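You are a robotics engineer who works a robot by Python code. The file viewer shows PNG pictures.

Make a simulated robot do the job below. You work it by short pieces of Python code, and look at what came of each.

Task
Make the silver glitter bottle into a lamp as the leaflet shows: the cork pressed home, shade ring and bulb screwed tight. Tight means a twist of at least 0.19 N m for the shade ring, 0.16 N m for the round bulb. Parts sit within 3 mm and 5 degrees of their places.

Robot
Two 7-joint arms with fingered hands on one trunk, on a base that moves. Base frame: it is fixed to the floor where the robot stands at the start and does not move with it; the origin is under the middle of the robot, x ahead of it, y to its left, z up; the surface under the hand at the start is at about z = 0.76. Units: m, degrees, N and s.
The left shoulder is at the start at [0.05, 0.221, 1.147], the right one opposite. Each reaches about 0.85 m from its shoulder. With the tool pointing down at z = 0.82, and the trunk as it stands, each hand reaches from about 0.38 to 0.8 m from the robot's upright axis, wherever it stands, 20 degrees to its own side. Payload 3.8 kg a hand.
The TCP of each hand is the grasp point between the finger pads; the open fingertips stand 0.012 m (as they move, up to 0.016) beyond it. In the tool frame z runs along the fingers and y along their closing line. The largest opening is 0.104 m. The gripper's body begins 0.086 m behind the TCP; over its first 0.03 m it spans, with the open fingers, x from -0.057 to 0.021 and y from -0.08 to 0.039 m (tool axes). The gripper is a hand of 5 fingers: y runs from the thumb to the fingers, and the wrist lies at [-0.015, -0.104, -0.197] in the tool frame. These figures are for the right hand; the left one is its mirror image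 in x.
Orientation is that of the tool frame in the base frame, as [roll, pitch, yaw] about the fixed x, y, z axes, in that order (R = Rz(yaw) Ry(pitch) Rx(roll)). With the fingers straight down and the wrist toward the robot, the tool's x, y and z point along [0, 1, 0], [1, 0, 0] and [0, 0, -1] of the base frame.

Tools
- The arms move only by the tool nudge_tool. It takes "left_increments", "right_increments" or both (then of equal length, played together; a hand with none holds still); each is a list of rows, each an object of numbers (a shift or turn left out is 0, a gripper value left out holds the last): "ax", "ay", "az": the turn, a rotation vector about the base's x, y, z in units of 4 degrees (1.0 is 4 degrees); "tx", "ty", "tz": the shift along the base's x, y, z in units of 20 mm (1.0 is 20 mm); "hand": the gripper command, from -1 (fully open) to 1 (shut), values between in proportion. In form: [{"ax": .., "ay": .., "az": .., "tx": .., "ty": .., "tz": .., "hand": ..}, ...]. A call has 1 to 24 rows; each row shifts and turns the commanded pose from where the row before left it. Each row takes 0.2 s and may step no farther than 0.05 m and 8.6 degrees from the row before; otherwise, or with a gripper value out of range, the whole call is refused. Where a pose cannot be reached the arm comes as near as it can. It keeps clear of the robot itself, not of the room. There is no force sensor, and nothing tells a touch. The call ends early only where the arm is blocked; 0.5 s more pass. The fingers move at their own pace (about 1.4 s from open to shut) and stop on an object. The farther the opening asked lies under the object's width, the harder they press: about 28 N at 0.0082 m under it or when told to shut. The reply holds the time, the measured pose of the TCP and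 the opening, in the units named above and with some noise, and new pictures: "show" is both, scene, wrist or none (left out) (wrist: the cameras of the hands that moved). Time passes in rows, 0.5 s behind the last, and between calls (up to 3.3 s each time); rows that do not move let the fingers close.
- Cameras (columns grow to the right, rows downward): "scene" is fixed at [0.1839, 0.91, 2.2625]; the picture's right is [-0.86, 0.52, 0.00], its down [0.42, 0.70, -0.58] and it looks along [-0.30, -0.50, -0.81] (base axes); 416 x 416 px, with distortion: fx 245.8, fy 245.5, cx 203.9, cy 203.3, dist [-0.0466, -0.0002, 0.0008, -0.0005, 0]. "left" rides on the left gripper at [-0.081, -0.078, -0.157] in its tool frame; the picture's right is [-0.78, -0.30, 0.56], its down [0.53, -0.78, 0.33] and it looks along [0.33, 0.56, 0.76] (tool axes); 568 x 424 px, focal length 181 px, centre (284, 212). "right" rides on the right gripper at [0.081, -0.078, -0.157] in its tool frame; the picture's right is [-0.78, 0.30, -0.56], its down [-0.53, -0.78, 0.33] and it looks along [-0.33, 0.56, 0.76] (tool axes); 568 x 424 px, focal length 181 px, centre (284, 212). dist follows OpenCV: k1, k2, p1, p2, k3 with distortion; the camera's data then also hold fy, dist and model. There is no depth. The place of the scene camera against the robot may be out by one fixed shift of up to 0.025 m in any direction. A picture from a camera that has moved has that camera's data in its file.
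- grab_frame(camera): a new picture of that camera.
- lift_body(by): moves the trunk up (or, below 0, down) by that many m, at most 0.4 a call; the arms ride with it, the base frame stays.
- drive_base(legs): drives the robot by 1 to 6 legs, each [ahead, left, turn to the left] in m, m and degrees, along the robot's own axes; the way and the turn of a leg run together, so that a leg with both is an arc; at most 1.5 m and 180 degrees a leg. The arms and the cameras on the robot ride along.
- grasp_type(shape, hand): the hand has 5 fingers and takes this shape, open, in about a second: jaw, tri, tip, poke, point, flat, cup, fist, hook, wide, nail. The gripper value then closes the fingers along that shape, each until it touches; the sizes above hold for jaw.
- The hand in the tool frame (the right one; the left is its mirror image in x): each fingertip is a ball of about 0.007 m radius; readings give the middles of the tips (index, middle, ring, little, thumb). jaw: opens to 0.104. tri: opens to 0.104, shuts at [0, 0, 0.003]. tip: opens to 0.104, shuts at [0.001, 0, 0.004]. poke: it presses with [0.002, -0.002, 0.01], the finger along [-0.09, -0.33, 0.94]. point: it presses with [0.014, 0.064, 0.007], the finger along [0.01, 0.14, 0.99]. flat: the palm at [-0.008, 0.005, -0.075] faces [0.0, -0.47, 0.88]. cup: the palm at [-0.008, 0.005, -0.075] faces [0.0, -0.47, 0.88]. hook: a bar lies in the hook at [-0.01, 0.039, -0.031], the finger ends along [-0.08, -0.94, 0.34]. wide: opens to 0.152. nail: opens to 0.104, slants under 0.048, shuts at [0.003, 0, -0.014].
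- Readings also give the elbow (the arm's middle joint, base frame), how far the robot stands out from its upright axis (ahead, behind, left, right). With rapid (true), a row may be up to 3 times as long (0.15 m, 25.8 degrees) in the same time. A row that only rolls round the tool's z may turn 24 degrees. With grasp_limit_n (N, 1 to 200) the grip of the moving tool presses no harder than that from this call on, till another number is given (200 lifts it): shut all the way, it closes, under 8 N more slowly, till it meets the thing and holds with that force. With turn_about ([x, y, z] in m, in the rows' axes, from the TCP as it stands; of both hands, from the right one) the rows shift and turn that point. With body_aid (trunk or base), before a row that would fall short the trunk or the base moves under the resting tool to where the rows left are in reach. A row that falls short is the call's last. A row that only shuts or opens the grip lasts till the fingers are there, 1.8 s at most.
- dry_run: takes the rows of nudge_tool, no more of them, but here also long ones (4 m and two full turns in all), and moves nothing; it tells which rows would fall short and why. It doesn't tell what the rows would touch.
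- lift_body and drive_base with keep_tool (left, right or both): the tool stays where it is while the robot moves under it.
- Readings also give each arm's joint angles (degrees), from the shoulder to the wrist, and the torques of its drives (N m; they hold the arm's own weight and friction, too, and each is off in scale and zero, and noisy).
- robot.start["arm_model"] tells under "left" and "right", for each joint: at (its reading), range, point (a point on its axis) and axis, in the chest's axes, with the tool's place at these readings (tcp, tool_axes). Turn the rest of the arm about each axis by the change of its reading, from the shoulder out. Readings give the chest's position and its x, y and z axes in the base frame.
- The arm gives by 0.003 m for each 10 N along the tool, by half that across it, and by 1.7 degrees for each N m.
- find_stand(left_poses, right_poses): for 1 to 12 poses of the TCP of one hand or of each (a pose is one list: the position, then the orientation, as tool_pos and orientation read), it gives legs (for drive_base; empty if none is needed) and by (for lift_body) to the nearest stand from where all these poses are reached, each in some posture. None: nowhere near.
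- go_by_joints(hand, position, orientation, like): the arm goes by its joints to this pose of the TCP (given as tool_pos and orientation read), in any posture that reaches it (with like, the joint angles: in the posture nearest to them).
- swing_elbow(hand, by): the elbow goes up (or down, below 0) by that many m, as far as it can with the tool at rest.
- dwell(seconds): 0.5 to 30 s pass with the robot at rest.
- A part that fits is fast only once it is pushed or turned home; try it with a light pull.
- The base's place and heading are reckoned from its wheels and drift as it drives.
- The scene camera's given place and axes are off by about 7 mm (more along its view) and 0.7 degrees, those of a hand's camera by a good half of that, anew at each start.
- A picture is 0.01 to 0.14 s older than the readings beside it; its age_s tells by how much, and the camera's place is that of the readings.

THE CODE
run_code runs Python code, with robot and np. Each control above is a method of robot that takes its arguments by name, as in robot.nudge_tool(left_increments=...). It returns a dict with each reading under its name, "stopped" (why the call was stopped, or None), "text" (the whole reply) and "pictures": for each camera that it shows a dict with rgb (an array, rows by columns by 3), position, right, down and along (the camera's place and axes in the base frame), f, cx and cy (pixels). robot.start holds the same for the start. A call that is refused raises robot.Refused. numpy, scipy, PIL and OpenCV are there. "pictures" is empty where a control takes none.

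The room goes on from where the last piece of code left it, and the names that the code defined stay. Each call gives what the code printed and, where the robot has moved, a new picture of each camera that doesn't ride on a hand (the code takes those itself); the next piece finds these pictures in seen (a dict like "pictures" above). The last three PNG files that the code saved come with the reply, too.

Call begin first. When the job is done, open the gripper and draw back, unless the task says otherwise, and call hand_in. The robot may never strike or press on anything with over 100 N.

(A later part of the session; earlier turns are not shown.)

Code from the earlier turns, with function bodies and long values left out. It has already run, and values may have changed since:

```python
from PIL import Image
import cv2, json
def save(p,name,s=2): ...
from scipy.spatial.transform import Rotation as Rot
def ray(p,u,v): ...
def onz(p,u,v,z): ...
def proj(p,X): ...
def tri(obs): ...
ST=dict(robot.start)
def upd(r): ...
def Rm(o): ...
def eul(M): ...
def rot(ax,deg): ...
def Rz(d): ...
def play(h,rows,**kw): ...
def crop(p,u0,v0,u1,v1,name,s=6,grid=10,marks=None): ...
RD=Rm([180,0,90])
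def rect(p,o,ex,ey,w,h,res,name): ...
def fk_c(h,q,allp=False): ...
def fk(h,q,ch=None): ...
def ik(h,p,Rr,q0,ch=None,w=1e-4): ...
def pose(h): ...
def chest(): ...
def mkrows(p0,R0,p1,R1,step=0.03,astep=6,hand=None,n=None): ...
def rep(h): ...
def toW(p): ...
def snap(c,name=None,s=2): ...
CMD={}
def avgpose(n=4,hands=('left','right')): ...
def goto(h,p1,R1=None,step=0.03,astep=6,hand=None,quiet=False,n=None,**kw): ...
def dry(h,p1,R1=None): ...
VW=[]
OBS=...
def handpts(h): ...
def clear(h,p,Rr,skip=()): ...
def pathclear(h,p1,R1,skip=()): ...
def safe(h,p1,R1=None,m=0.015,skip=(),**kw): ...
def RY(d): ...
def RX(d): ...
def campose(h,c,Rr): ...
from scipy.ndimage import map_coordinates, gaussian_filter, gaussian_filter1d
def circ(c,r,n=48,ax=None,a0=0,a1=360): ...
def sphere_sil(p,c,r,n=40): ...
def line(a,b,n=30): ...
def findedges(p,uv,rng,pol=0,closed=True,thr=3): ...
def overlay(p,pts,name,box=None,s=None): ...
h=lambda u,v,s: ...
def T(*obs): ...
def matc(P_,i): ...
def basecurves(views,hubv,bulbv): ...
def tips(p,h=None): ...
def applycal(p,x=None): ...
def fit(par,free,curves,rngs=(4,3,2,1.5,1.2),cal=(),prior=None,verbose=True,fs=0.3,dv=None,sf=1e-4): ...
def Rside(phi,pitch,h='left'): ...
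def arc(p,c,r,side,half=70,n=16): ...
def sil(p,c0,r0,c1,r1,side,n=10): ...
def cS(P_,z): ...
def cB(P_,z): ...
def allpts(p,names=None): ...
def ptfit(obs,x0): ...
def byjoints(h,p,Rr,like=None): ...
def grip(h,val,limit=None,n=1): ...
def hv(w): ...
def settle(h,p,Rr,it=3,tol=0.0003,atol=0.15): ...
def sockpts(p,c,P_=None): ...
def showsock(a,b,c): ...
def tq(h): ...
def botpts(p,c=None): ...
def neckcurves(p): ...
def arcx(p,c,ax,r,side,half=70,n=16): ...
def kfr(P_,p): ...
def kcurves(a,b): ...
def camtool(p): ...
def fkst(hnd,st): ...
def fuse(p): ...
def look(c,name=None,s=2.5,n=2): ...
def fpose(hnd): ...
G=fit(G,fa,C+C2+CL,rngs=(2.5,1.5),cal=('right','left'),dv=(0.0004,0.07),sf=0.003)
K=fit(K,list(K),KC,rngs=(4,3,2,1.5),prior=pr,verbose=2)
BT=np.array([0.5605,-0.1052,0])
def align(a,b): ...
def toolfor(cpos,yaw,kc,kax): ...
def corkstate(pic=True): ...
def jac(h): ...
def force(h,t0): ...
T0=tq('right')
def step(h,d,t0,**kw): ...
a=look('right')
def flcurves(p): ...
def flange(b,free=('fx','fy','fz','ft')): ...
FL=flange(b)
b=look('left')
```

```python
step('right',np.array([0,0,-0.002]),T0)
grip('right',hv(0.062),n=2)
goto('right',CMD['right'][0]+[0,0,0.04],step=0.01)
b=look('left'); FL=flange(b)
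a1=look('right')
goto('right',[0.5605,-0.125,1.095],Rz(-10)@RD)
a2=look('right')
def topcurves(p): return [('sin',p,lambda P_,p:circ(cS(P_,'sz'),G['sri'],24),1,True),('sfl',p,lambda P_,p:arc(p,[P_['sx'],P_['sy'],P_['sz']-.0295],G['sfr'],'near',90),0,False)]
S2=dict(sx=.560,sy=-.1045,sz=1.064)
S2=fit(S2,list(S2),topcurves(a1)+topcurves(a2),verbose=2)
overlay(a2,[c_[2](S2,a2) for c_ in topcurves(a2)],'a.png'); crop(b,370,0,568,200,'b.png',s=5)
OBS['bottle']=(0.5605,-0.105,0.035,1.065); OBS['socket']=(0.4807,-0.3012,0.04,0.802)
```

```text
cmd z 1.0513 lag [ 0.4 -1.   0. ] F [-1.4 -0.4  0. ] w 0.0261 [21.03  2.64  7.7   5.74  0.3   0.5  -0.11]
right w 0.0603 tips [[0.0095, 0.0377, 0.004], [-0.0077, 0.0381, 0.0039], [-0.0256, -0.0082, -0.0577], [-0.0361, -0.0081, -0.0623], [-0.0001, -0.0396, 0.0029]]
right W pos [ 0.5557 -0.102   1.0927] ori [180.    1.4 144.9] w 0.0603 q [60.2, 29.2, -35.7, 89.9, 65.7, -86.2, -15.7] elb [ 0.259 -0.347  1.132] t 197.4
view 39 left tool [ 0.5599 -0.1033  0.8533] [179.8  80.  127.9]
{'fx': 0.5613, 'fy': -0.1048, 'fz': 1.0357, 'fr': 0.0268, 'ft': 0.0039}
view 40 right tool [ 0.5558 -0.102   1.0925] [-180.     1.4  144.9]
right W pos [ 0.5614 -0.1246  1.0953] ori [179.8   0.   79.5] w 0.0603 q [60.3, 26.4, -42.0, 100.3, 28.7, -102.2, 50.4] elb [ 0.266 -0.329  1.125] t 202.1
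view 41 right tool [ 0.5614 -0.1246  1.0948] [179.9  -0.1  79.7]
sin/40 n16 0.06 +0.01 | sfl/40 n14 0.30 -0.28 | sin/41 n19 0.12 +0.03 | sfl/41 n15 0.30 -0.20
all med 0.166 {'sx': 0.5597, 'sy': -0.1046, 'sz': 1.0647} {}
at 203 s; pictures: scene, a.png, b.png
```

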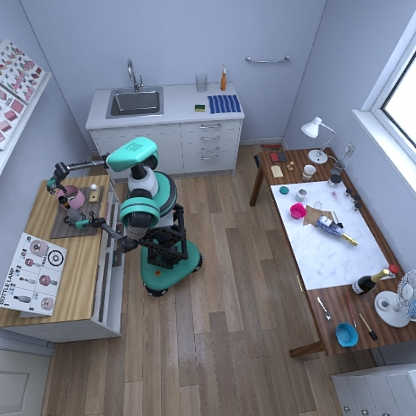

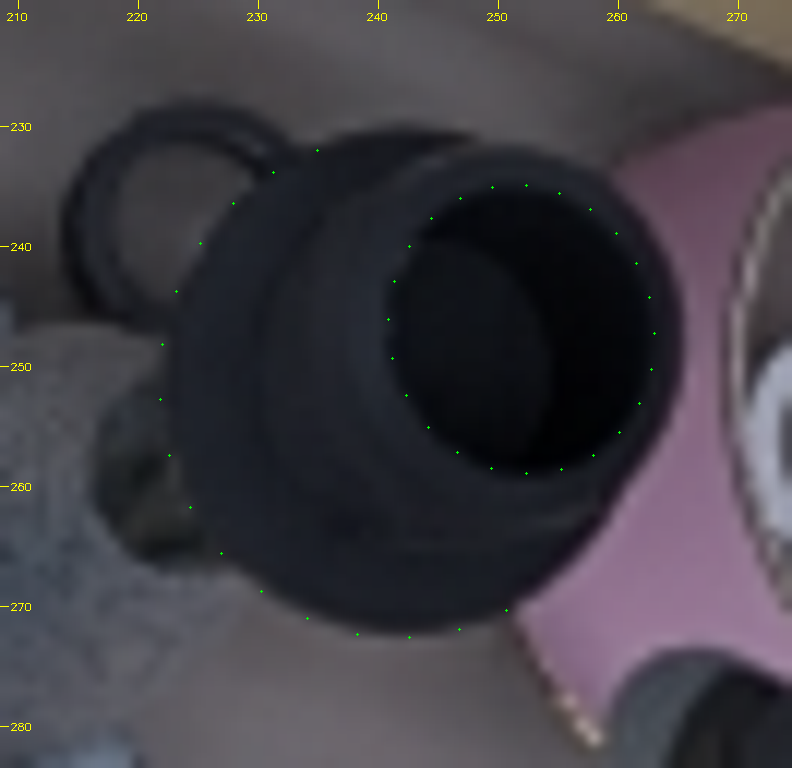

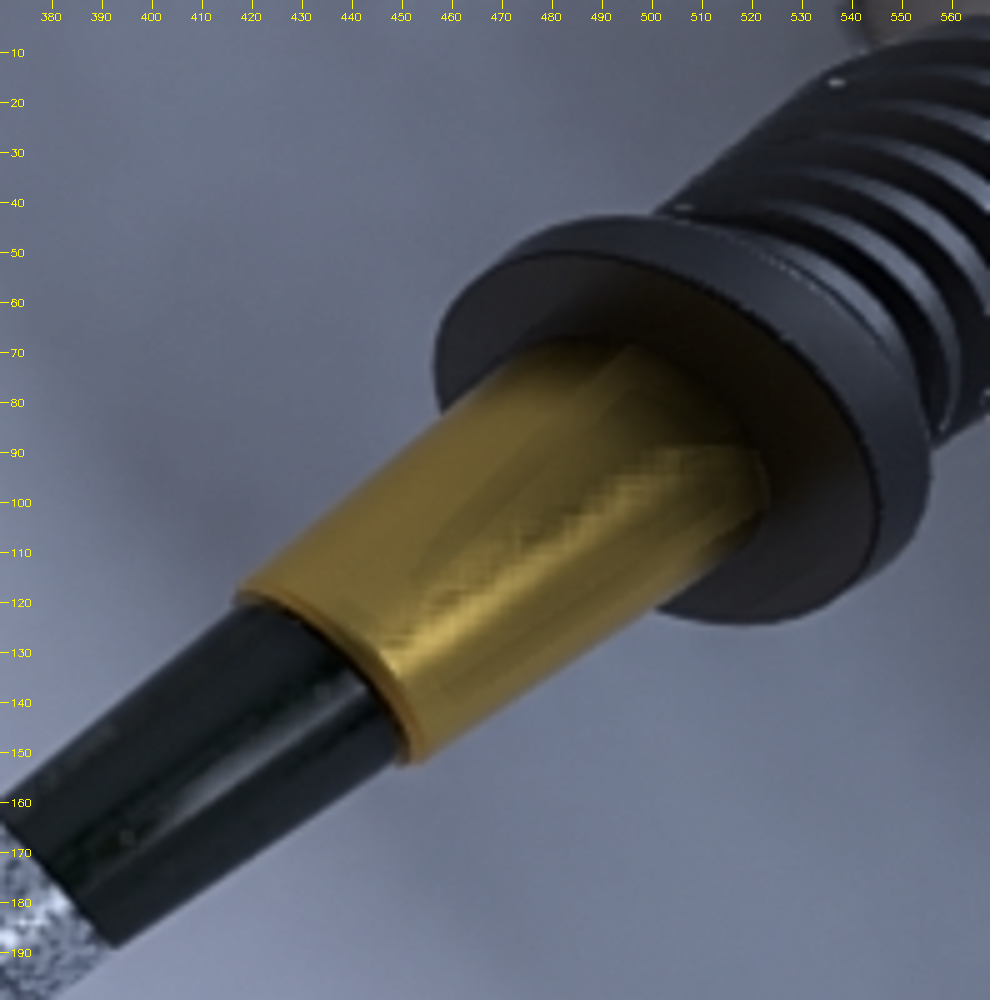

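```python
safe('right',[0.55,-0.28,1.11],Rz(-10)@RD)
grip('right',hv(0.066))
HV=[]
for y in (-50,-20,10,40,70,100):
    safe('right',[0.59,-0.25,1.0],Rz(y)@RD,quiet=True)
    HV.append(look('left'))
def sideview(p,t_,R_,w=0.12,z0=-0.16,z1=0.02,res=0.0005):
    d=t_-p['position']; d[2]=0; d/=np.linalg.norm(d); ex_=np.array([d[1],-d[0],0])
    a=rect(p,t_-w*ex_+[0,0,-z0],ex_,np.array([0,0,-1.]),2*w,z1-z0,res,None).copy()
    for x in (-.07,0,.07): cv2.line(a,(int((x+w)/res),0),(int((x+w)/res),a.shape[0]),(255,255,0),1)
    for z in (0,-.06,-.075): cv2.line(a,(0,int((z-z0)/res)),(a.shape[1],int((z-z0)/res)),(0,255,0),1)
    e=R_.T@ex_; cv2.putText(a,'right=tool(%.2f,%.2f)'%(e[0],e[1]),(5,15),0,.5,(255,255,255),1)
    return a
ims=[sideview(p,*p['rt']) for p in HV]
Image.fromarray(np.vstack([np.hstack(ims[:3]),np.hstack(ims[3:])])).save('a.png')
```

```text
clear ('bottle', np.float64(0.027))
right W pos [ 0.5504 -0.2788  1.1108] ori [179.8  -0.1  79.8] w 0.0603 q [52.0, 45.3, -26.9, 104.6, 40.5, -96.3, 37.3] elb [ 0.208 -0.418  1.133] t 204.6
right w 0.0637 tips [[0.008, 0.0402, 0.0044], [-0.0081, 0.0396, 0.0038], [-0.025, -0.0076, -0.0559], [-0.0361, -0.0081, -0.0623], [-0.0005, -0.0408, 0.0028]]
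clear ('bottle', np.float64(0.054))
view 42 left tool [ 0.5599 -0.1033  0.8534] [179.8  80.  128. ]
clear ('bottle', np.float64(0.054))
view 43 left tool [ 0.5603 -0.1035  0.8537] [179.8   80.   127.95]
clear ('bottle', np.float64(0.063))
view 44 left tool [ 0.5606 -0.1037  0.854 ] [179.9  80.  128. ]
clear ('bottle', np.float64(0.072))
view 45 left tool [ 0.5605 -0.1036  0.8538] [-179.5   80.   128.7]
clear ('bottle', np.float64(0.045))
view 46 left tool [ 0.5605 -0.1036  0.8538] [-179.5   80.   128.7]
clear ('bottle', np.float64(0.038))
view 47 left tool [ 0.5604 -0.1036  0.8539] [-179.8    80.    128.35]
at 220 s; pictures: scene, a.png
```

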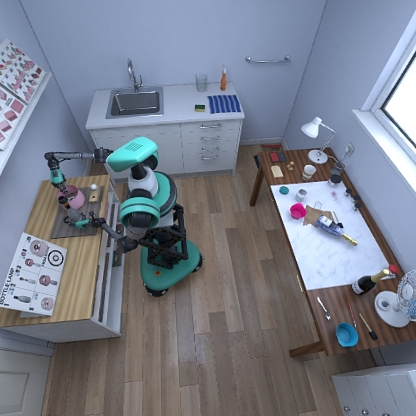

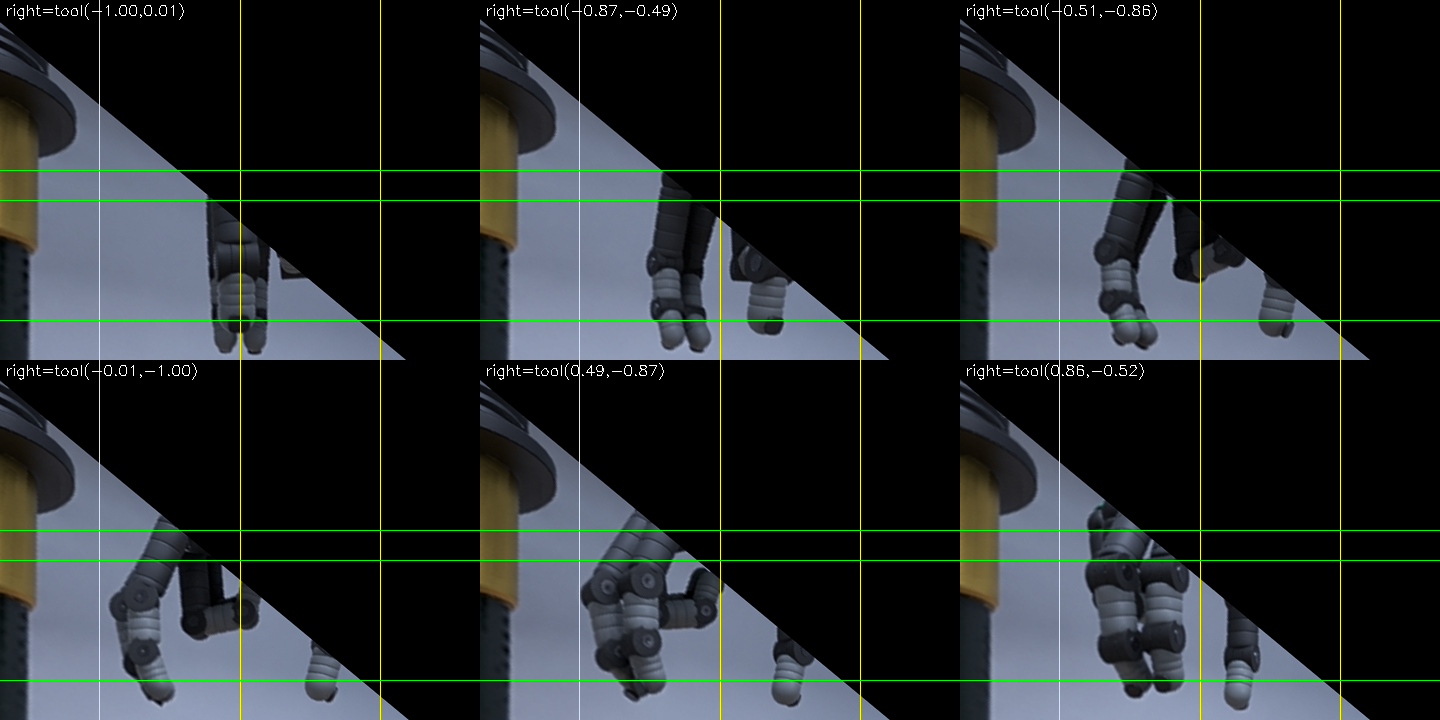

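```python
i1=sideview(VW[11],*VW[10]['tool'])
ims=[i1]
for y,P0 in ((100,[0.62,-0.24,0.93]),(65,[0.66,-0.24,0.92])):
    try:
        safe('right',P0,Rz(y)@RD,quiet=True); p=look('left'); ims.append(sideview(p,*p['rt']))
    except AssertionError as e: print(str(e)[:200])
Image.fromarray(cv2.resize(np.hstack(ims),None,fx=1.2,fy=1.2)).save('a.png')
```

```text
right hand would fall short: row 1, 2 (row 1: the arm is stretched; short by 0.017 m and 0.0 degrees; the last pose is in reach with the trunk moved by -0.1 m; with body_aid the robot looks for a plac
right hand would fall short: row 4, 5 (row 4: the arm is stretched; short by 0.017 m and 5.0 degrees; the last pose is in reach with the trunk moved by -0.15 m; with body_aid the robot looks for a pla
at 220 s; pictures: scene, a.png
```

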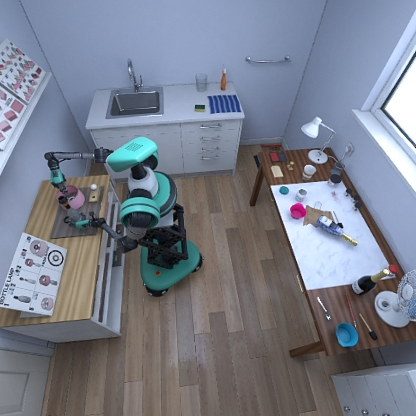

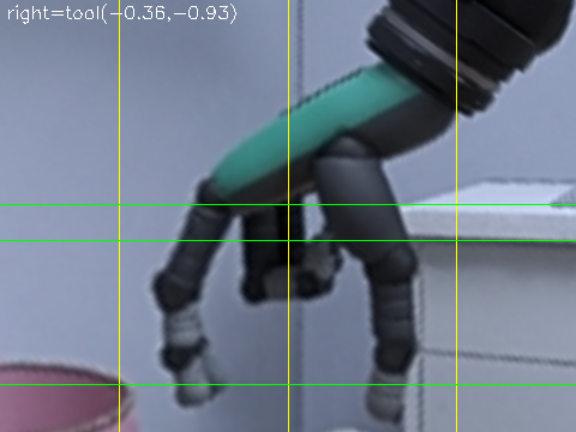

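```python
HB=np.array([G['hx'],G['hy'],G['hz']])
def topview(p,c,w,res=0.0003,name=None):
    # picture: up = +x, left = +y
    return rect(p,np.array(c)+[w,w,0],np.array([0,-1.,0]),np.array([-1.,0,0]),2*w,2*w,res,name)
def spokes(p,c,R_=np.eye(3),r0=.035,r1=.05):
    an=np.arange(0,360,0.5); val=np.zeros(len(an))
    for r in np.linspace(r0,r1,6):
        X=np.array(c)+(np.stack([np.cos(np.radians(an)),np.sin(np.radians(an)),0*an],1)*r)@R_.T; uv=proj(p,X)
        val+=map_coordinates(p['rgb'][...,1].astype(float),[uv[:,1],uv[:,0]],order=1)
    val-=gaussian_filter1d(val,20,mode='wrap'); f=val[:240]+val[240:480]+val[480:]
    return an[np.argmax(gaussian_filter1d(f,2,mode='wrap'))]
for i in (2,3,5): print(spokes(VW[i],HB-[0,0,.001]))
topview(VW[3],HB,0.09,name='a.png')
def unroll(p,c,r,z0,z1,res=0.0005):
    an=np.radians(np.arange(90,270,0.5)); zs=np.arange(z1,z0,-res); A,Z=np.meshgrid(an,zs)
    X=np.stack([c[0]+r*np.cos(A),c[1]+r*np.sin(A),Z],-1); uv=proj(p,X.reshape(-1,3)).reshape(*A.shape,2).astype(np.float32)
    a=cv2.remap(p['rgb'],uv[...,0],uv[...,1],cv2.INTER_CUBIC)
    for d in range(100,270,20): cv2.putText(a,str(d),((d-90)*2-10,10),0,.3,(255,255,0),1); cv2.line(a,((d-90)*2,12),((d-90)*2,18),(255,255,0),1)
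    return a
Image.fromarray(cv2.resize(np.vstack([unroll(VW[i],BT,.034,.775,.86) for i in (1,8,11)]),None,fx=2,fy=2)).save('b.png')
```

```text
92.5
92.5
92.5
at 220 s; pictures: a.png, b.png
```

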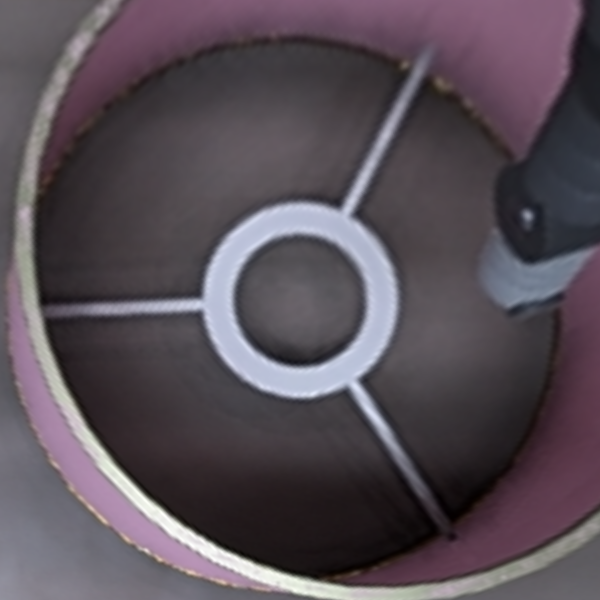

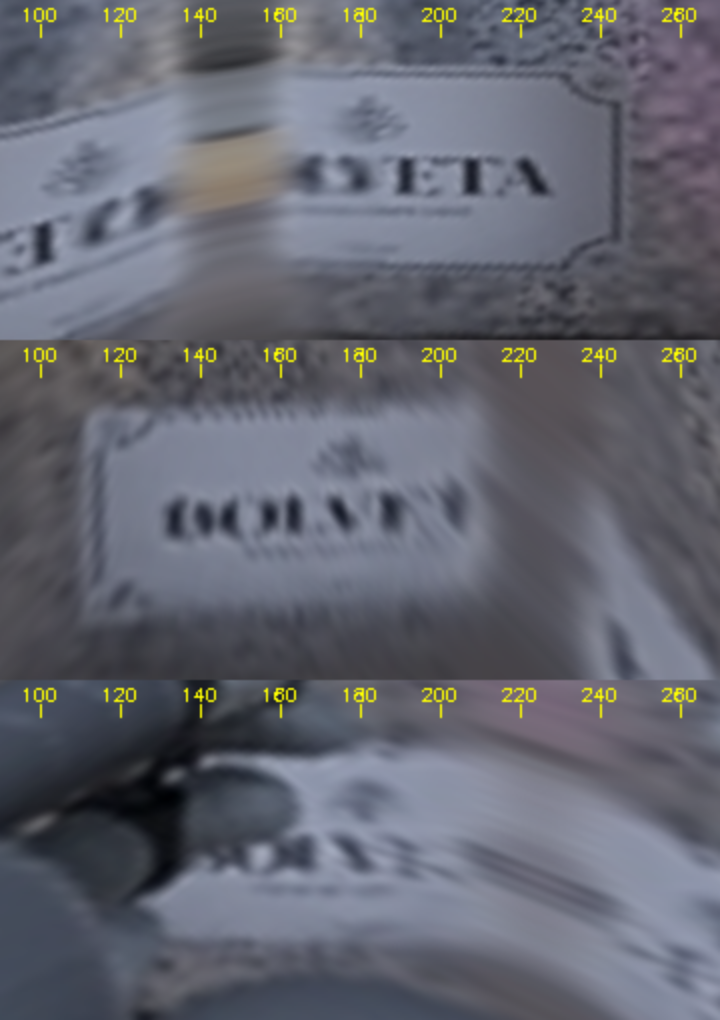

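```python
RH=Rz(9.5)@RD
safe('right',[0.60,-0.30,1.0],RH)
safe('right',[HB[0]-0.004,HB[1]-0.001,0.90],RH)
def hubcurves(p):
    def f(P_,p,r): return circ([P_['hx'],P_['hy'],P_['hz']],r,30,ax=(P_.get('ha',0),P_.get('hb',0)))
    return [('hubi',p,lambda P_,p:f(P_,p,G['hri']),1,True),('hubo',p,lambda P_,p:f(P_,p,G['hro']),-1,True)]
a=look('right'); H=fit(G,['hx','hy','hz'],hubcurves(a),prior=dict(hz=(G['hz'],0.0005)))
dry('right',[HB[0],HB[1],0.7935],RH)
goto('right',[HB[0]-0.004,HB[1]-0.001,0.82],RH,step=0.012)
a=look('right'); H=fit(G,['hx','hy','hz'],hubcurves(a),prior=dict(hz=(G['hz'],0.0005)))
overlay(a,[c_[2](H,a) for c_ in hubcurves(a)],'a.png',box=(160,140,400,360))
b=look('left'); crop(b,290,200,520,400,'b.png',s=4)
```

```text
clear ('bottle', np.float64(0.039))
right W pos [ 0.6009 -0.297   1.001 ] ori [-179.9    0.1   99. ] w 0.0638 q [48.4, 47.1, -34.3, 87.1, 51.4, -70.1, 12.7] elb [ 0.195 -0.423  1.123] t 223.4
Traceback (most recent call last):
  File "code50", line 4, in <module>
    safe('right',[HB[0]-0.004,HB[1]-0.001,0.90],RH)
    ~~~~^^^^^^^^^^^^^^^^^^^^^^^^^^^^^^^^^^^^^^^^^^^
  File "code12", line 30, in safe
    assert c[1]>m, c
           ^^^^^^
AssertionError: ('shade', np.float64(0.013))
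at 223 s; pictures: scene
```

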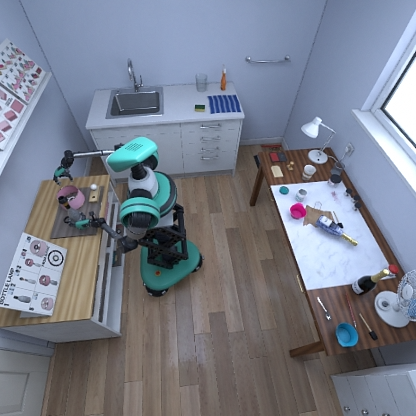

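```python
safe('right',[HB[0]-0.004,HB[1]-0.001,0.91],RH)
def hubcurves(p):
    def f(P_,p,r): return circ([P_['hx'],P_['hy'],P_['hz']],r,30,ax=(P_.get('ha',0),P_.get('hb',0)))
    return [('hubi',p,lambda P_,p:f(P_,p,G['hri']),1,True),('hubo',p,lambda P_,p:f(P_,p,G['hro']),-1,True)]
dry('right',[HB[0],HB[1],0.7935],RH)
e=fpose('right')[0]-CMD['right'][0]; print(e)
goto('right',np.array([HB[0]-0.004,HB[1]-0.001,0.818]),RH,step=0.012)
a=look('right'); H=fit(G,['hx','hy','hz'],hubcurves(a),prior=dict(hz=(G['hz'],0.0005)))
overlay(a,[c_[2](H,a) for c_ in hubcurves(a)],'a.png',box=(160,140,400,360))
b=look('left'); crop(b,290,200,520,400,'b.png',s=4)
```

```text
clear ('shade', np.float64(0.023))
right W pos [ 0.6429 -0.3029  0.9088] ori [-179.8    0.1   99.2] w 0.0638 q [49.5, 38.2, -39.3, 67.5, 49.3, -57.2, 4.7] elb [ 0.218 -0.387  1.105] t 224.7
every row is in reach
[ 0.0012  0.0011 -0.0008]
right W pos [ 0.6433 -0.303   0.8192] ori [-179.8    0.1   99.2] w 0.0638 q [46.3, 31.9, -40.3, 54.1, 48.8, -45.4, -1.4] elb [ 0.221 -0.358  1.08 ] t 226.9
view 48 right tool [ 0.6434 -0.3033  0.8195] [-179.8    0.1   99.2]
all med 0.137 {'hx': 0.6461, 'hy': -0.3031, 'hz': 0.7929} {}
view 49 left tool [ 0.5605 -0.1036  0.8538] [-179.5   80.   128.6]
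at 229 s; pictures: scene, a.png, b.png
```

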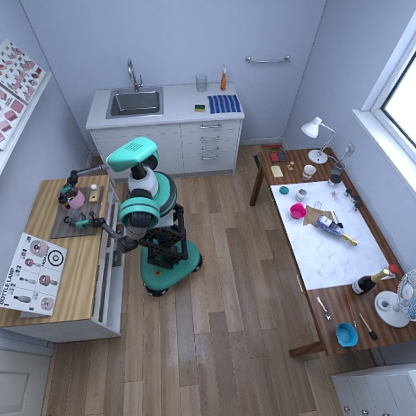

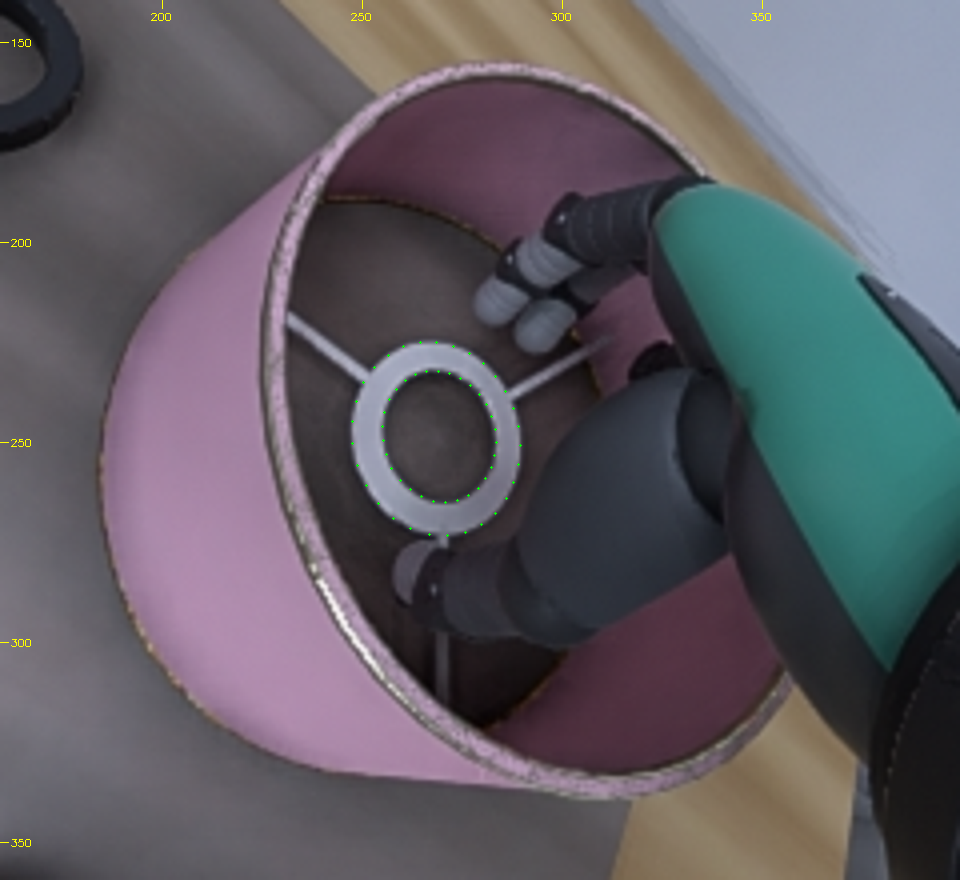

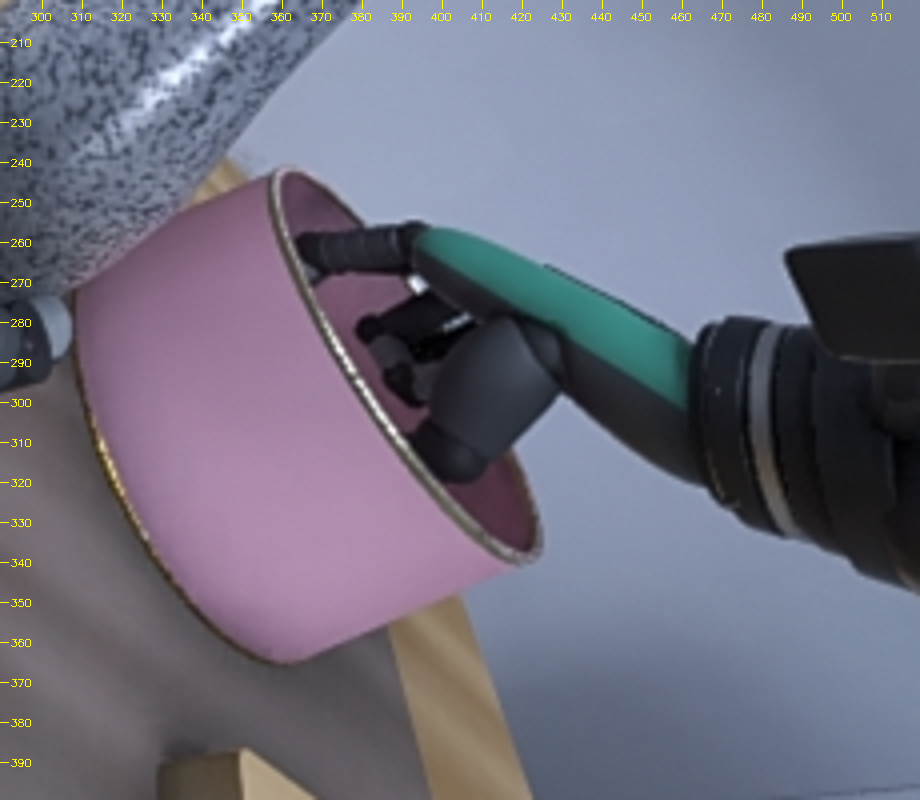

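```python
def gotoc(h,p,Rr=None,**kw):
    e=fpose(h)[0]-CMD[h][0]; return goto(h,np.array(p)-0.8*e,Rr,**kw)
gotoc('right',[0.6458,-0.3031,0.806],RH,step=0.005)
gotoc('right',[0.6458,-0.3031,0.7938],RH,step=0.004)
a=look('right'); H=fit(G,['hx','hy','hz'],hubcurves(a),prior=dict(hz=(G['hz'],0.0005)))
t_,R_=a['tool']; print('hub in tool',R_.T@(np.array([H['hx'],H['hy'],H['hz']])-t_))
overlay(a,[c_[2](H,a) for c_ in hubcurves(a)],'a.png',box=(230,190,330,300))
grip('right',1,limit=4,n=4)
a=look('right'); H=fit(G,['hx','hy','hz'],hubcurves(a),prior=dict(hz=(G['hz'],0.0005)))
t_,R_=a['tool']; print('hub in tool',R_.T@(np.array([H['hx'],H['hy'],H['hz']])-t_))
overlay(a,[c_[2](H,a) for c_ in hubcurves(a)],'b.png',box=(230,190,330,300))
```

```text
right W pos [ 0.6453 -0.3016  0.8063] ori [-179.8    0.1   99.2] w 0.0638 q [46.9, 29.9, -40.4, 49.9, 49.4, -43.4, -3.6] elb [ 0.227 -0.348  1.079] t 229.9
right W pos [ 0.6451 -0.3039  0.7939] ori [-179.8    0.2   99.2] w 0.0638 q [47.1, 28.6, -40.3, 46.6, 50.1, -41.5, -5.8] elb [ 0.223 -0.345  1.075] t 231.1
view 50 right tool [ 0.645  -0.3038  0.7939] [-179.85    0.1    99.2 ]
all med 0.132 {'hx': 0.6454, 'hy': -0.303, 'hz': 0.7928} {}
hub in tool [0.0008 0.0002 0.0008]
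right w 0.0478 tips [[0.009, 0.0311, 0.004], [-0.0073, 0.0306, 0.0044], [-0.025, -0.0068, -0.0614], [-0.0363, -0.0064, -0.0671], [-0.0002, -0.0333, 0.0032]]
view 51 right tool [ 0.645  -0.3038  0.7937] [-179.8    0.1   99.2]
all med 0.343 {'hx': 0.6471, 'hy': -0.3023, 'hz': 0.793} {}
hub in tool [0.0009 0.0019 0.0004]
at 235 s; pictures: scene, a.png, b.png
```

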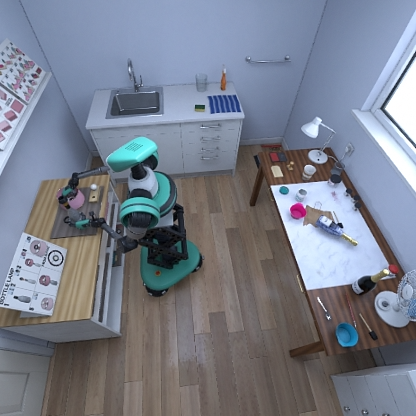

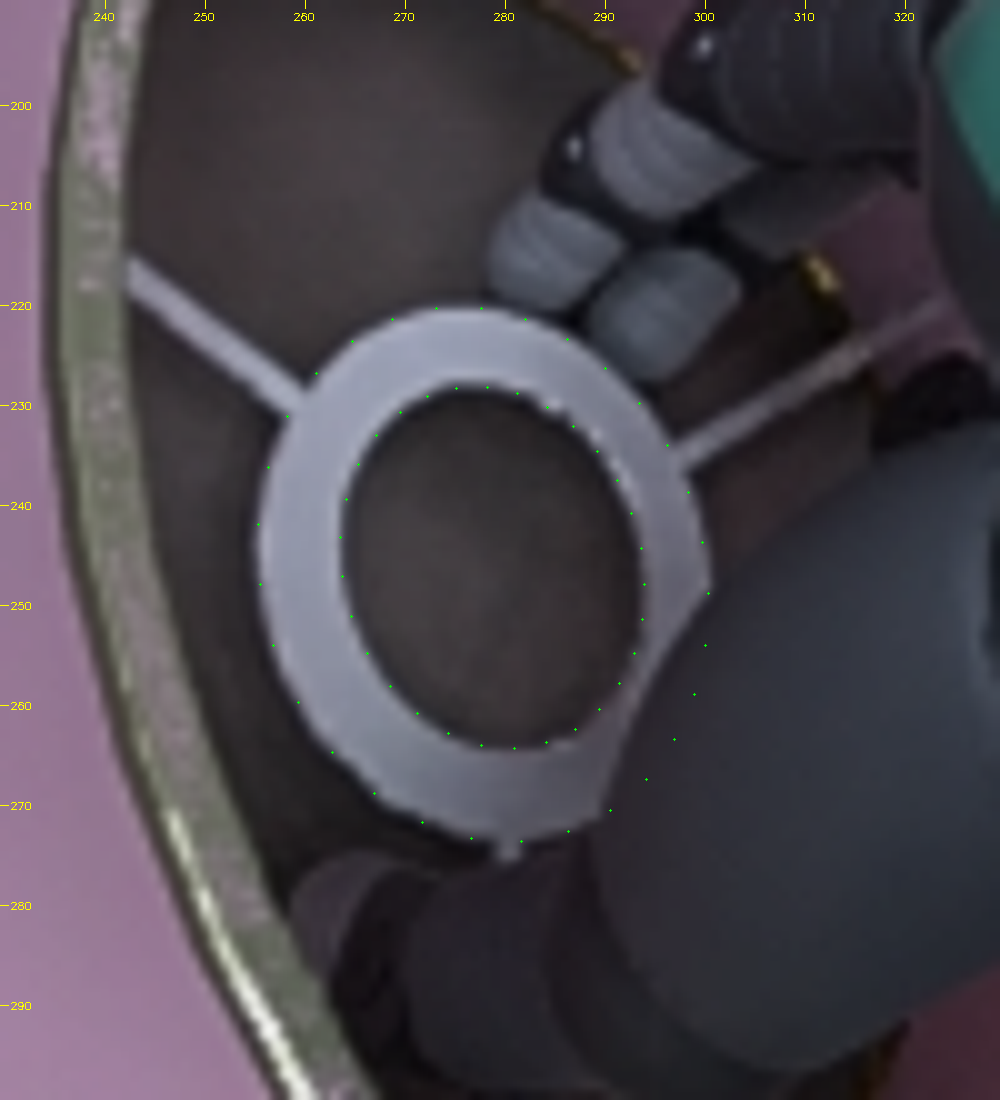

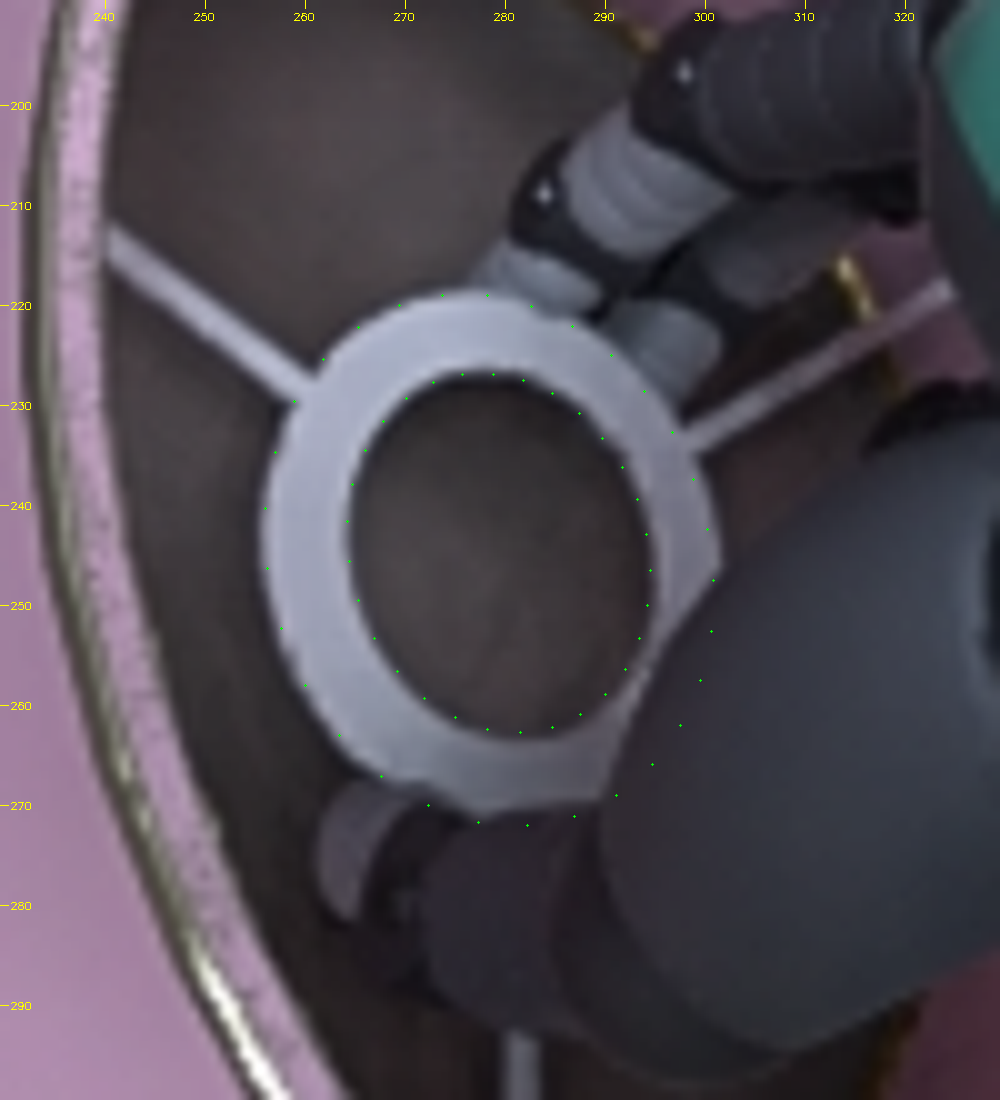

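```python
def shfr(P_): 
    Rr=Rot.from_rotvec([P_['ha'],P_['hb'],0]).as_matrix(); return np.array([P_['hx'],P_['hy'],P_['hz']]),Rr[:,2]
SH=dict(th=G['tz']-G['hz'],tr=G['tr'],bh=G['mz']-G['hz'],br=G['tbr'])
def shadecurves(p,top=True,bot=False,wall=False):
    Cc=[]
    if top:
        def f(P_,p): c,ax=shfr(P_); return arcx(p,c+ax*SH['th'],ax,SH['tr'],'far',80,24)
        Cc.append(('tfar',p,f,0,False))
    if bot:
        def f(P_,p): c,ax=shfr(P_); return arcx(p,c+ax*SH['bh'],ax,SH['br'],bot,50,24)
        Cc.append(('bnear',p,f,0,False))
    if wall:
        for s_ in (1,-1):
            def f(P_,p,s_=s_): c,ax=shfr(P_); return sil(p,c+ax*(SH['bh']+.005),SH['br']-.0017,c+ax*(SH['th']-.005),SH['tr']-.0005,s_,14)
            Cc.append(('wall',p,f,0,False))
    return Cc
b=look('left'); a=look('right')
H=dict(hx=H['hx'],hy=H['hy'],hz=H['hz'],ha=0.,hb=0.)
CC=hubcurves(a)+shadecurves(b,True,'near',True)
H=fit(H,list(H),CC,verbose=2); print(np.degrees([H['ha'],H['hb']]))
overlay(b,[c_[2](H,b) for c_ in CC if c_[1] is b],'a.png',box=(290,220,470,380))
overlay(VW[49],[c_[2](H,b) for c_ in CC if c_[1] is b],'b.png',box=(290,220,470,380))
print(ST['right_width'],ST['right_fingertips'])
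```

```text
view 52 left tool [ 0.5605 -0.1036  0.8538] [179.9  80.  128.1]
view 53 right tool [ 0.645  -0.3039  0.7937] [-179.8    0.1   99.2]
hubi/53 n23 0.12 -0.08 | hubo/53 n18 0.19 +0.15 | tfar/52 n20 0.54 -0.19 | bnear/52 n15 0.50 -0.11 | wall/52 n11 0.72 +0.32 | wall/52 n7 0.29 -0.17
all med 0.219 {'hx': 0.6442, 'hy': -0.3007, 'hz': 0.7986, 'ha': 0.0151, 'hb': 0.008} {}
[0.8653 0.4594]
0.0476 [[0.009, 0.0311, 0.004], [-0.0084, 0.0298, 0.0025], [-0.0252, -0.0058, -0.0618], [-0.0363, -0.0064, -0.0671], [0.0002, -0.0325, 0.0037]]
at 237 s; pictures: scene, a.png, b.png
```

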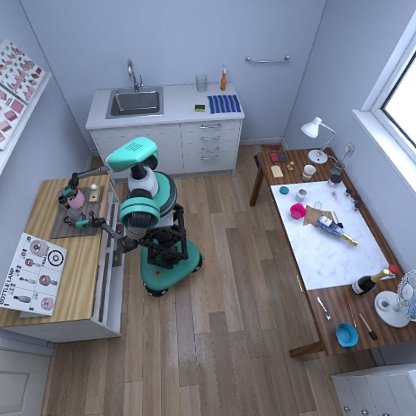

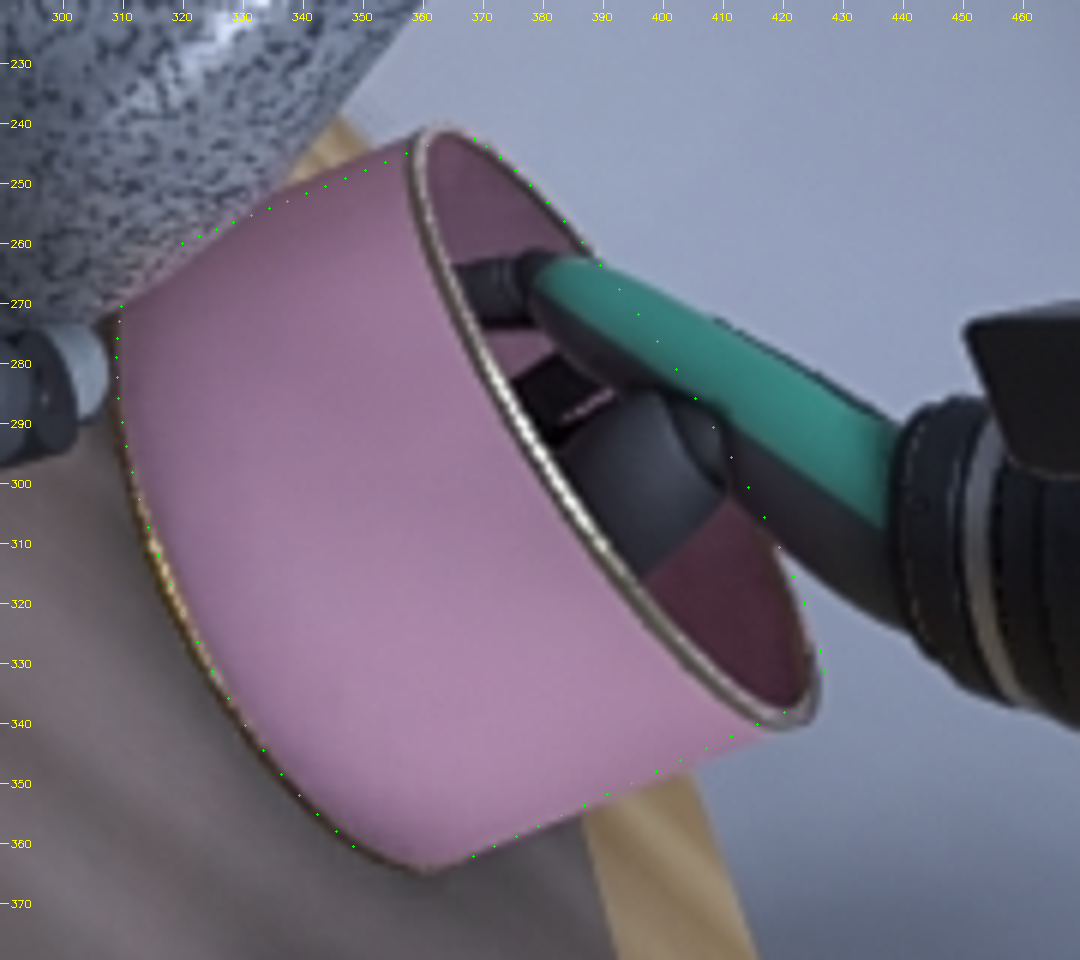

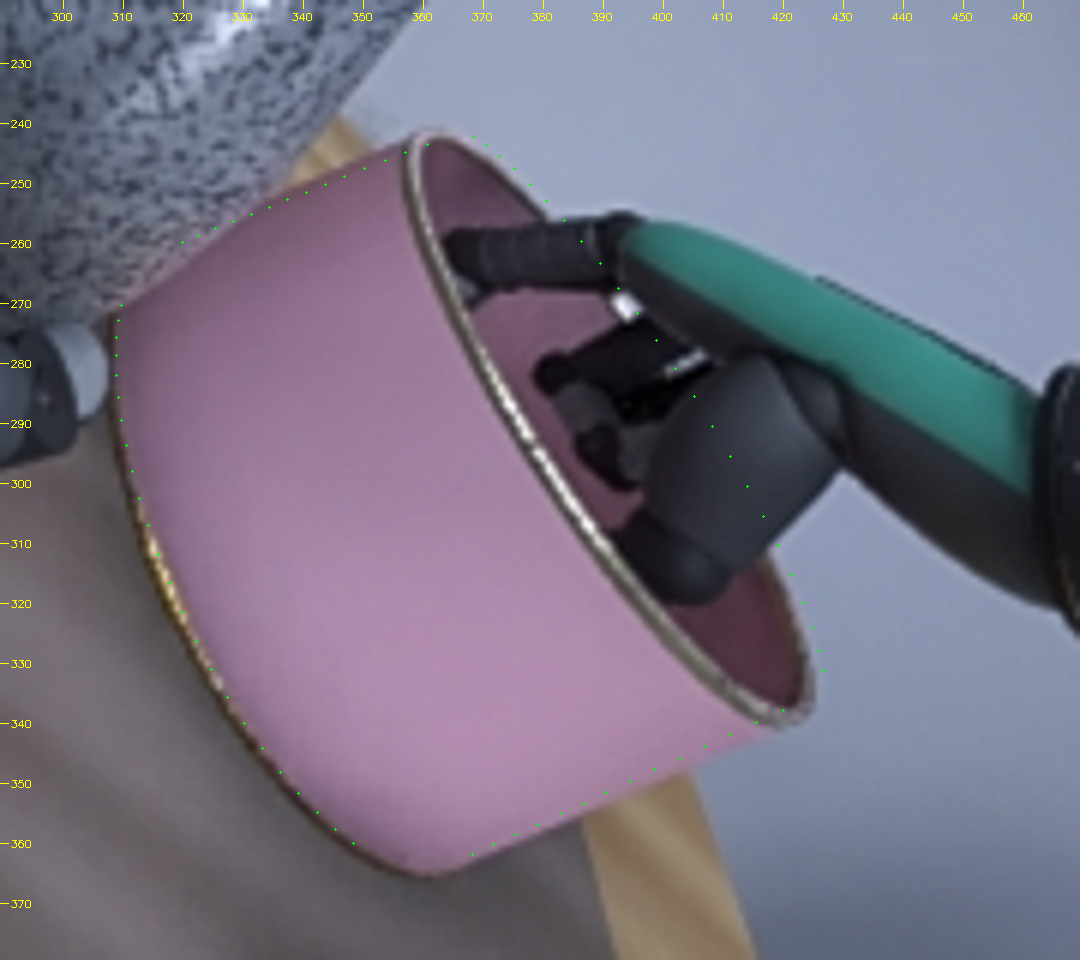

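```python
def tcurves(p):
    def fr(P_,p):
        t_,R_=p['rt']; ax=R_@np.array([P_['qa'],P_['qb'],-1]); return t_+R_@np.array([P_['qx'],P_['qy'],P_['qz']]),ax/np.linalg.norm(ax)
    Cc=[]
    if p['cam']=='right':
        def f(P_,p): c,ax=fr(P_,p); return arcx(p,c,ax,G['hri'],'near',180,30)
        Cc.append(('hubi',p,f,1,True))
        def f(P_,p): c,ax=fr(P_,p); return arcx(p,c,ax,G['hro'],'near',180,30)
        Cc.append(('hubo',p,f,-1,True))
        def f(P_,p): c,ax=fr(P_,p); return arcx(p,c+ax*P_['qh'],ax,P_['qr'],'near',110,50)
        Cc.append(('rimin',p,f,0,False))
    return Cc,fr
# learn the inner rim's size from the view before the grip
a0=VW[50]; t_,R_=a0['tool']; c=R_.T@(np.array([0.6454,-0.303,0.7928])-t_); ax=R_.T@[0,0,1.]
Q=dict(qx=c[0],qy=c[1],qz=c[2],qa=ax[0],qb=ax[1],qh=0.0785,qr=0.0715)
Cc,qfr=tcurves(a0)
overlay(a0,[c_[2](Q,a0) for c_ in Cc],'a.png',box=(200,90,420,390))
goto('right',CMD['right'][0]+[0,0,0.015],step=0.003)
a=look('right'); print(ST['right_width'],ST['right_fingertips'])
overlay(a,[c_[2](Q,a) for c_ in Cc],'b.png',box=(200,90,420,390))
b=look('left'); crop(b,290,200,480,380,'c.png',s=5)
```

```text
right W pos [ 0.6481 -0.305   0.8076] ori [-179.9    0.2   99.2] w 0.047 q [47.0, 30.0, -40.1, 50.0, 49.3, -43.7, -3.8] elb [ 0.225 -0.35   1.081] t 238.2
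view 54 right tool [ 0.6482 -0.305   0.8074] [-179.8    0.1   99.2]
0.047 [[0.009, 0.0311, 0.004], [-0.0079, 0.0283, 0.0034], [-0.0252, -0.0058, -0.0618], [-0.0363, -0.0064, -0.0671], [0.0002, -0.0325, 0.0037]]
view 55 left tool [ 0.5605 -0.1036  0.8538] [179.9  80.  128.1]
at 240 s; pictures: scene, a.png, b.png, c.png
```

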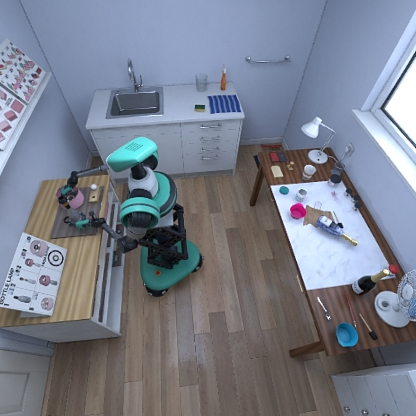

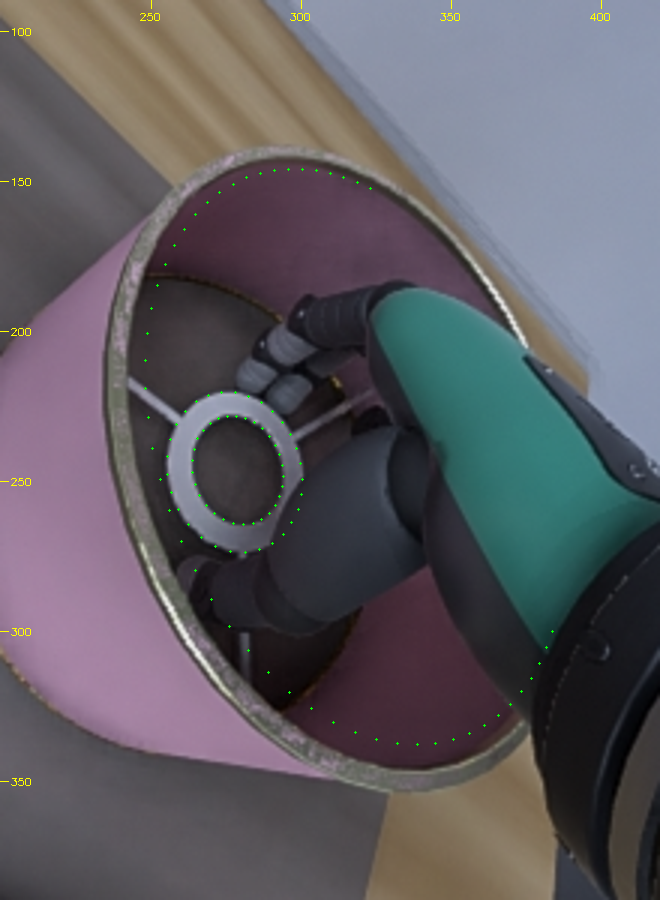

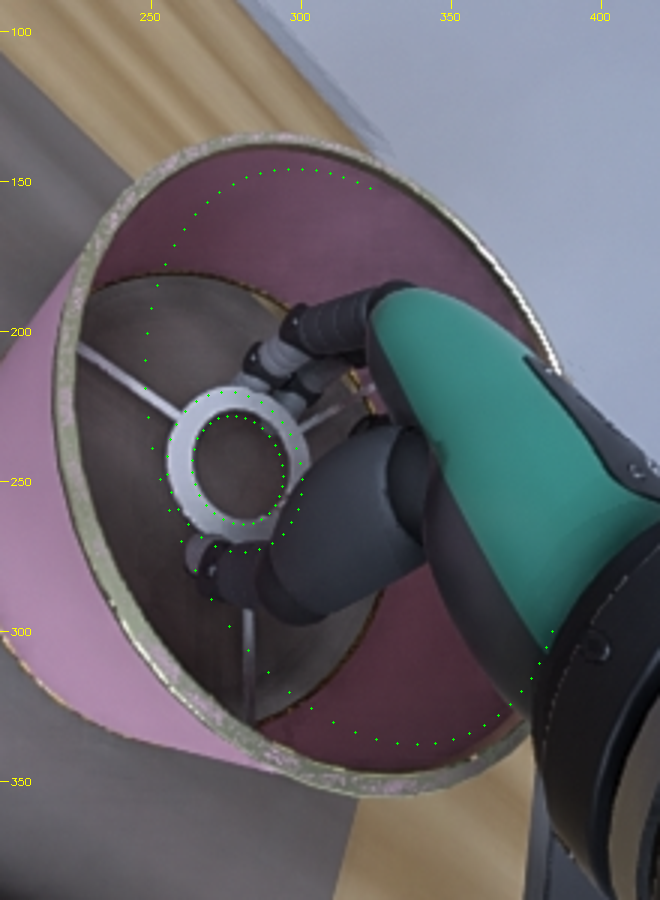

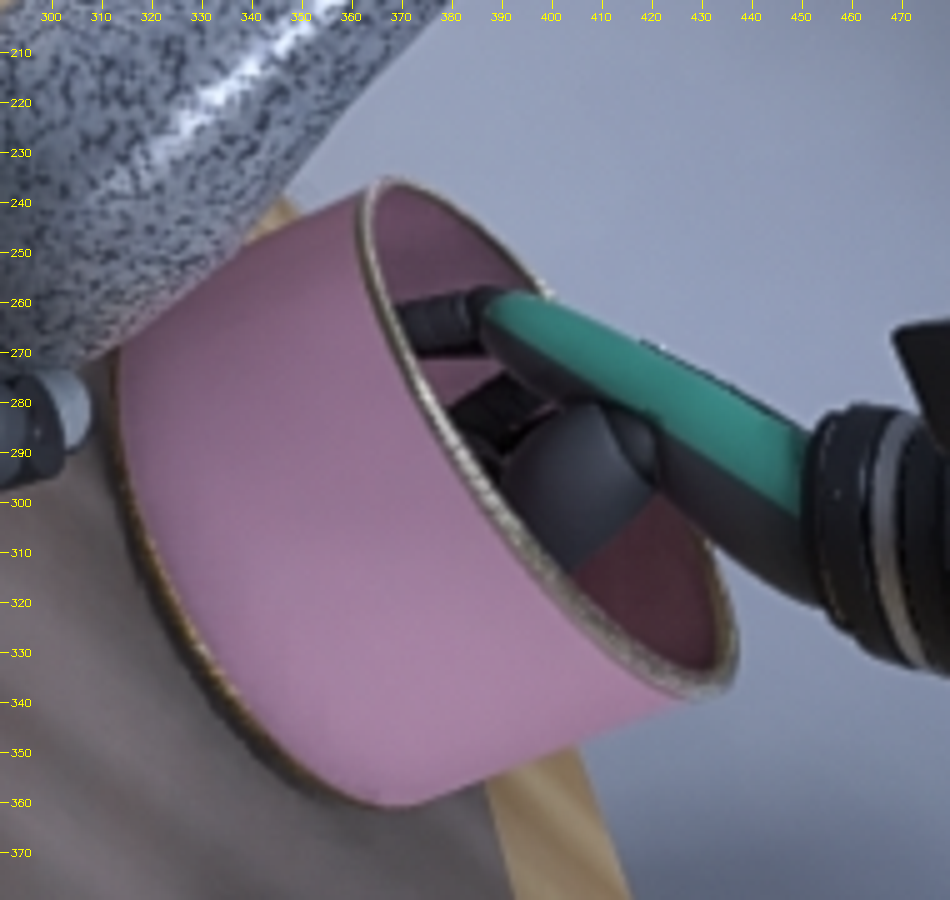

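```python
Q0=fit(dict(Q,qr=.0738),['qr','qh'],[Cc[2]],rngs=(2,1.5),prior=dict(qh=(.0785,.001)))
def inhand(a,Qi,pic=None):
    Cc,_=tcurves(a)
    q=fit(Qi,['qx','qy','qz'],Cc[:2],rngs=(4,3,2),verbose=0)
    best=None
    q=fit(q,['qx','qy','qz','qa','qb'],Cc,rngs=(3,2,1.5),verbose=0)
    print({k:round(float(v),4) for k,v in q.items()},'tilt',np.degrees([q['qa'],q['qb']]).round(1))
    if pic: overlay(a,[c_[2](q,a) for c_ in Cc],pic,box=(190,90,420,390))
    return q
q=inhand(a,dict(Q0,qa=0.11,qb=0.02,qz=-.004),'a.png')
a=look('right',n=4); q=inhand(a,q,'b.png'); print(ST['right_width'],ST['right_fingertips'])
```

```text
all med 0.21 {'qr': 0.0754, 'qh': 0.0788} {}
{'qx': 0.0029, 'qy': 0.0002, 'qz': -0.0048, 'qa': 0.1003, 'qb': -0.0199, 'qh': 0.0788, 'qr': 0.0754} tilt [ 5.7 -1.1]
view 56 right tool [ 0.6482 -0.305   0.8074] [-179.8    0.1   99.2]
{'qx': 0.0027, 'qy': 0.0008, 'qz': -0.0105, 'qa': 0.0988, 'qb': -0.0505, 'qh': 0.0788, 'qr': 0.0754} tilt [ 5.7 -2.9]
0.0405 [[0.0088, 0.028, 0.004], [-0.0086, 0.0246, 0.0023], [-0.0252, -0.0058, -0.0618], [-0.0363, -0.0064, -0.0671], [-0.0001, -0.0306, 0.0028]]
at 242 s; pictures: scene, a.png, b.png
```

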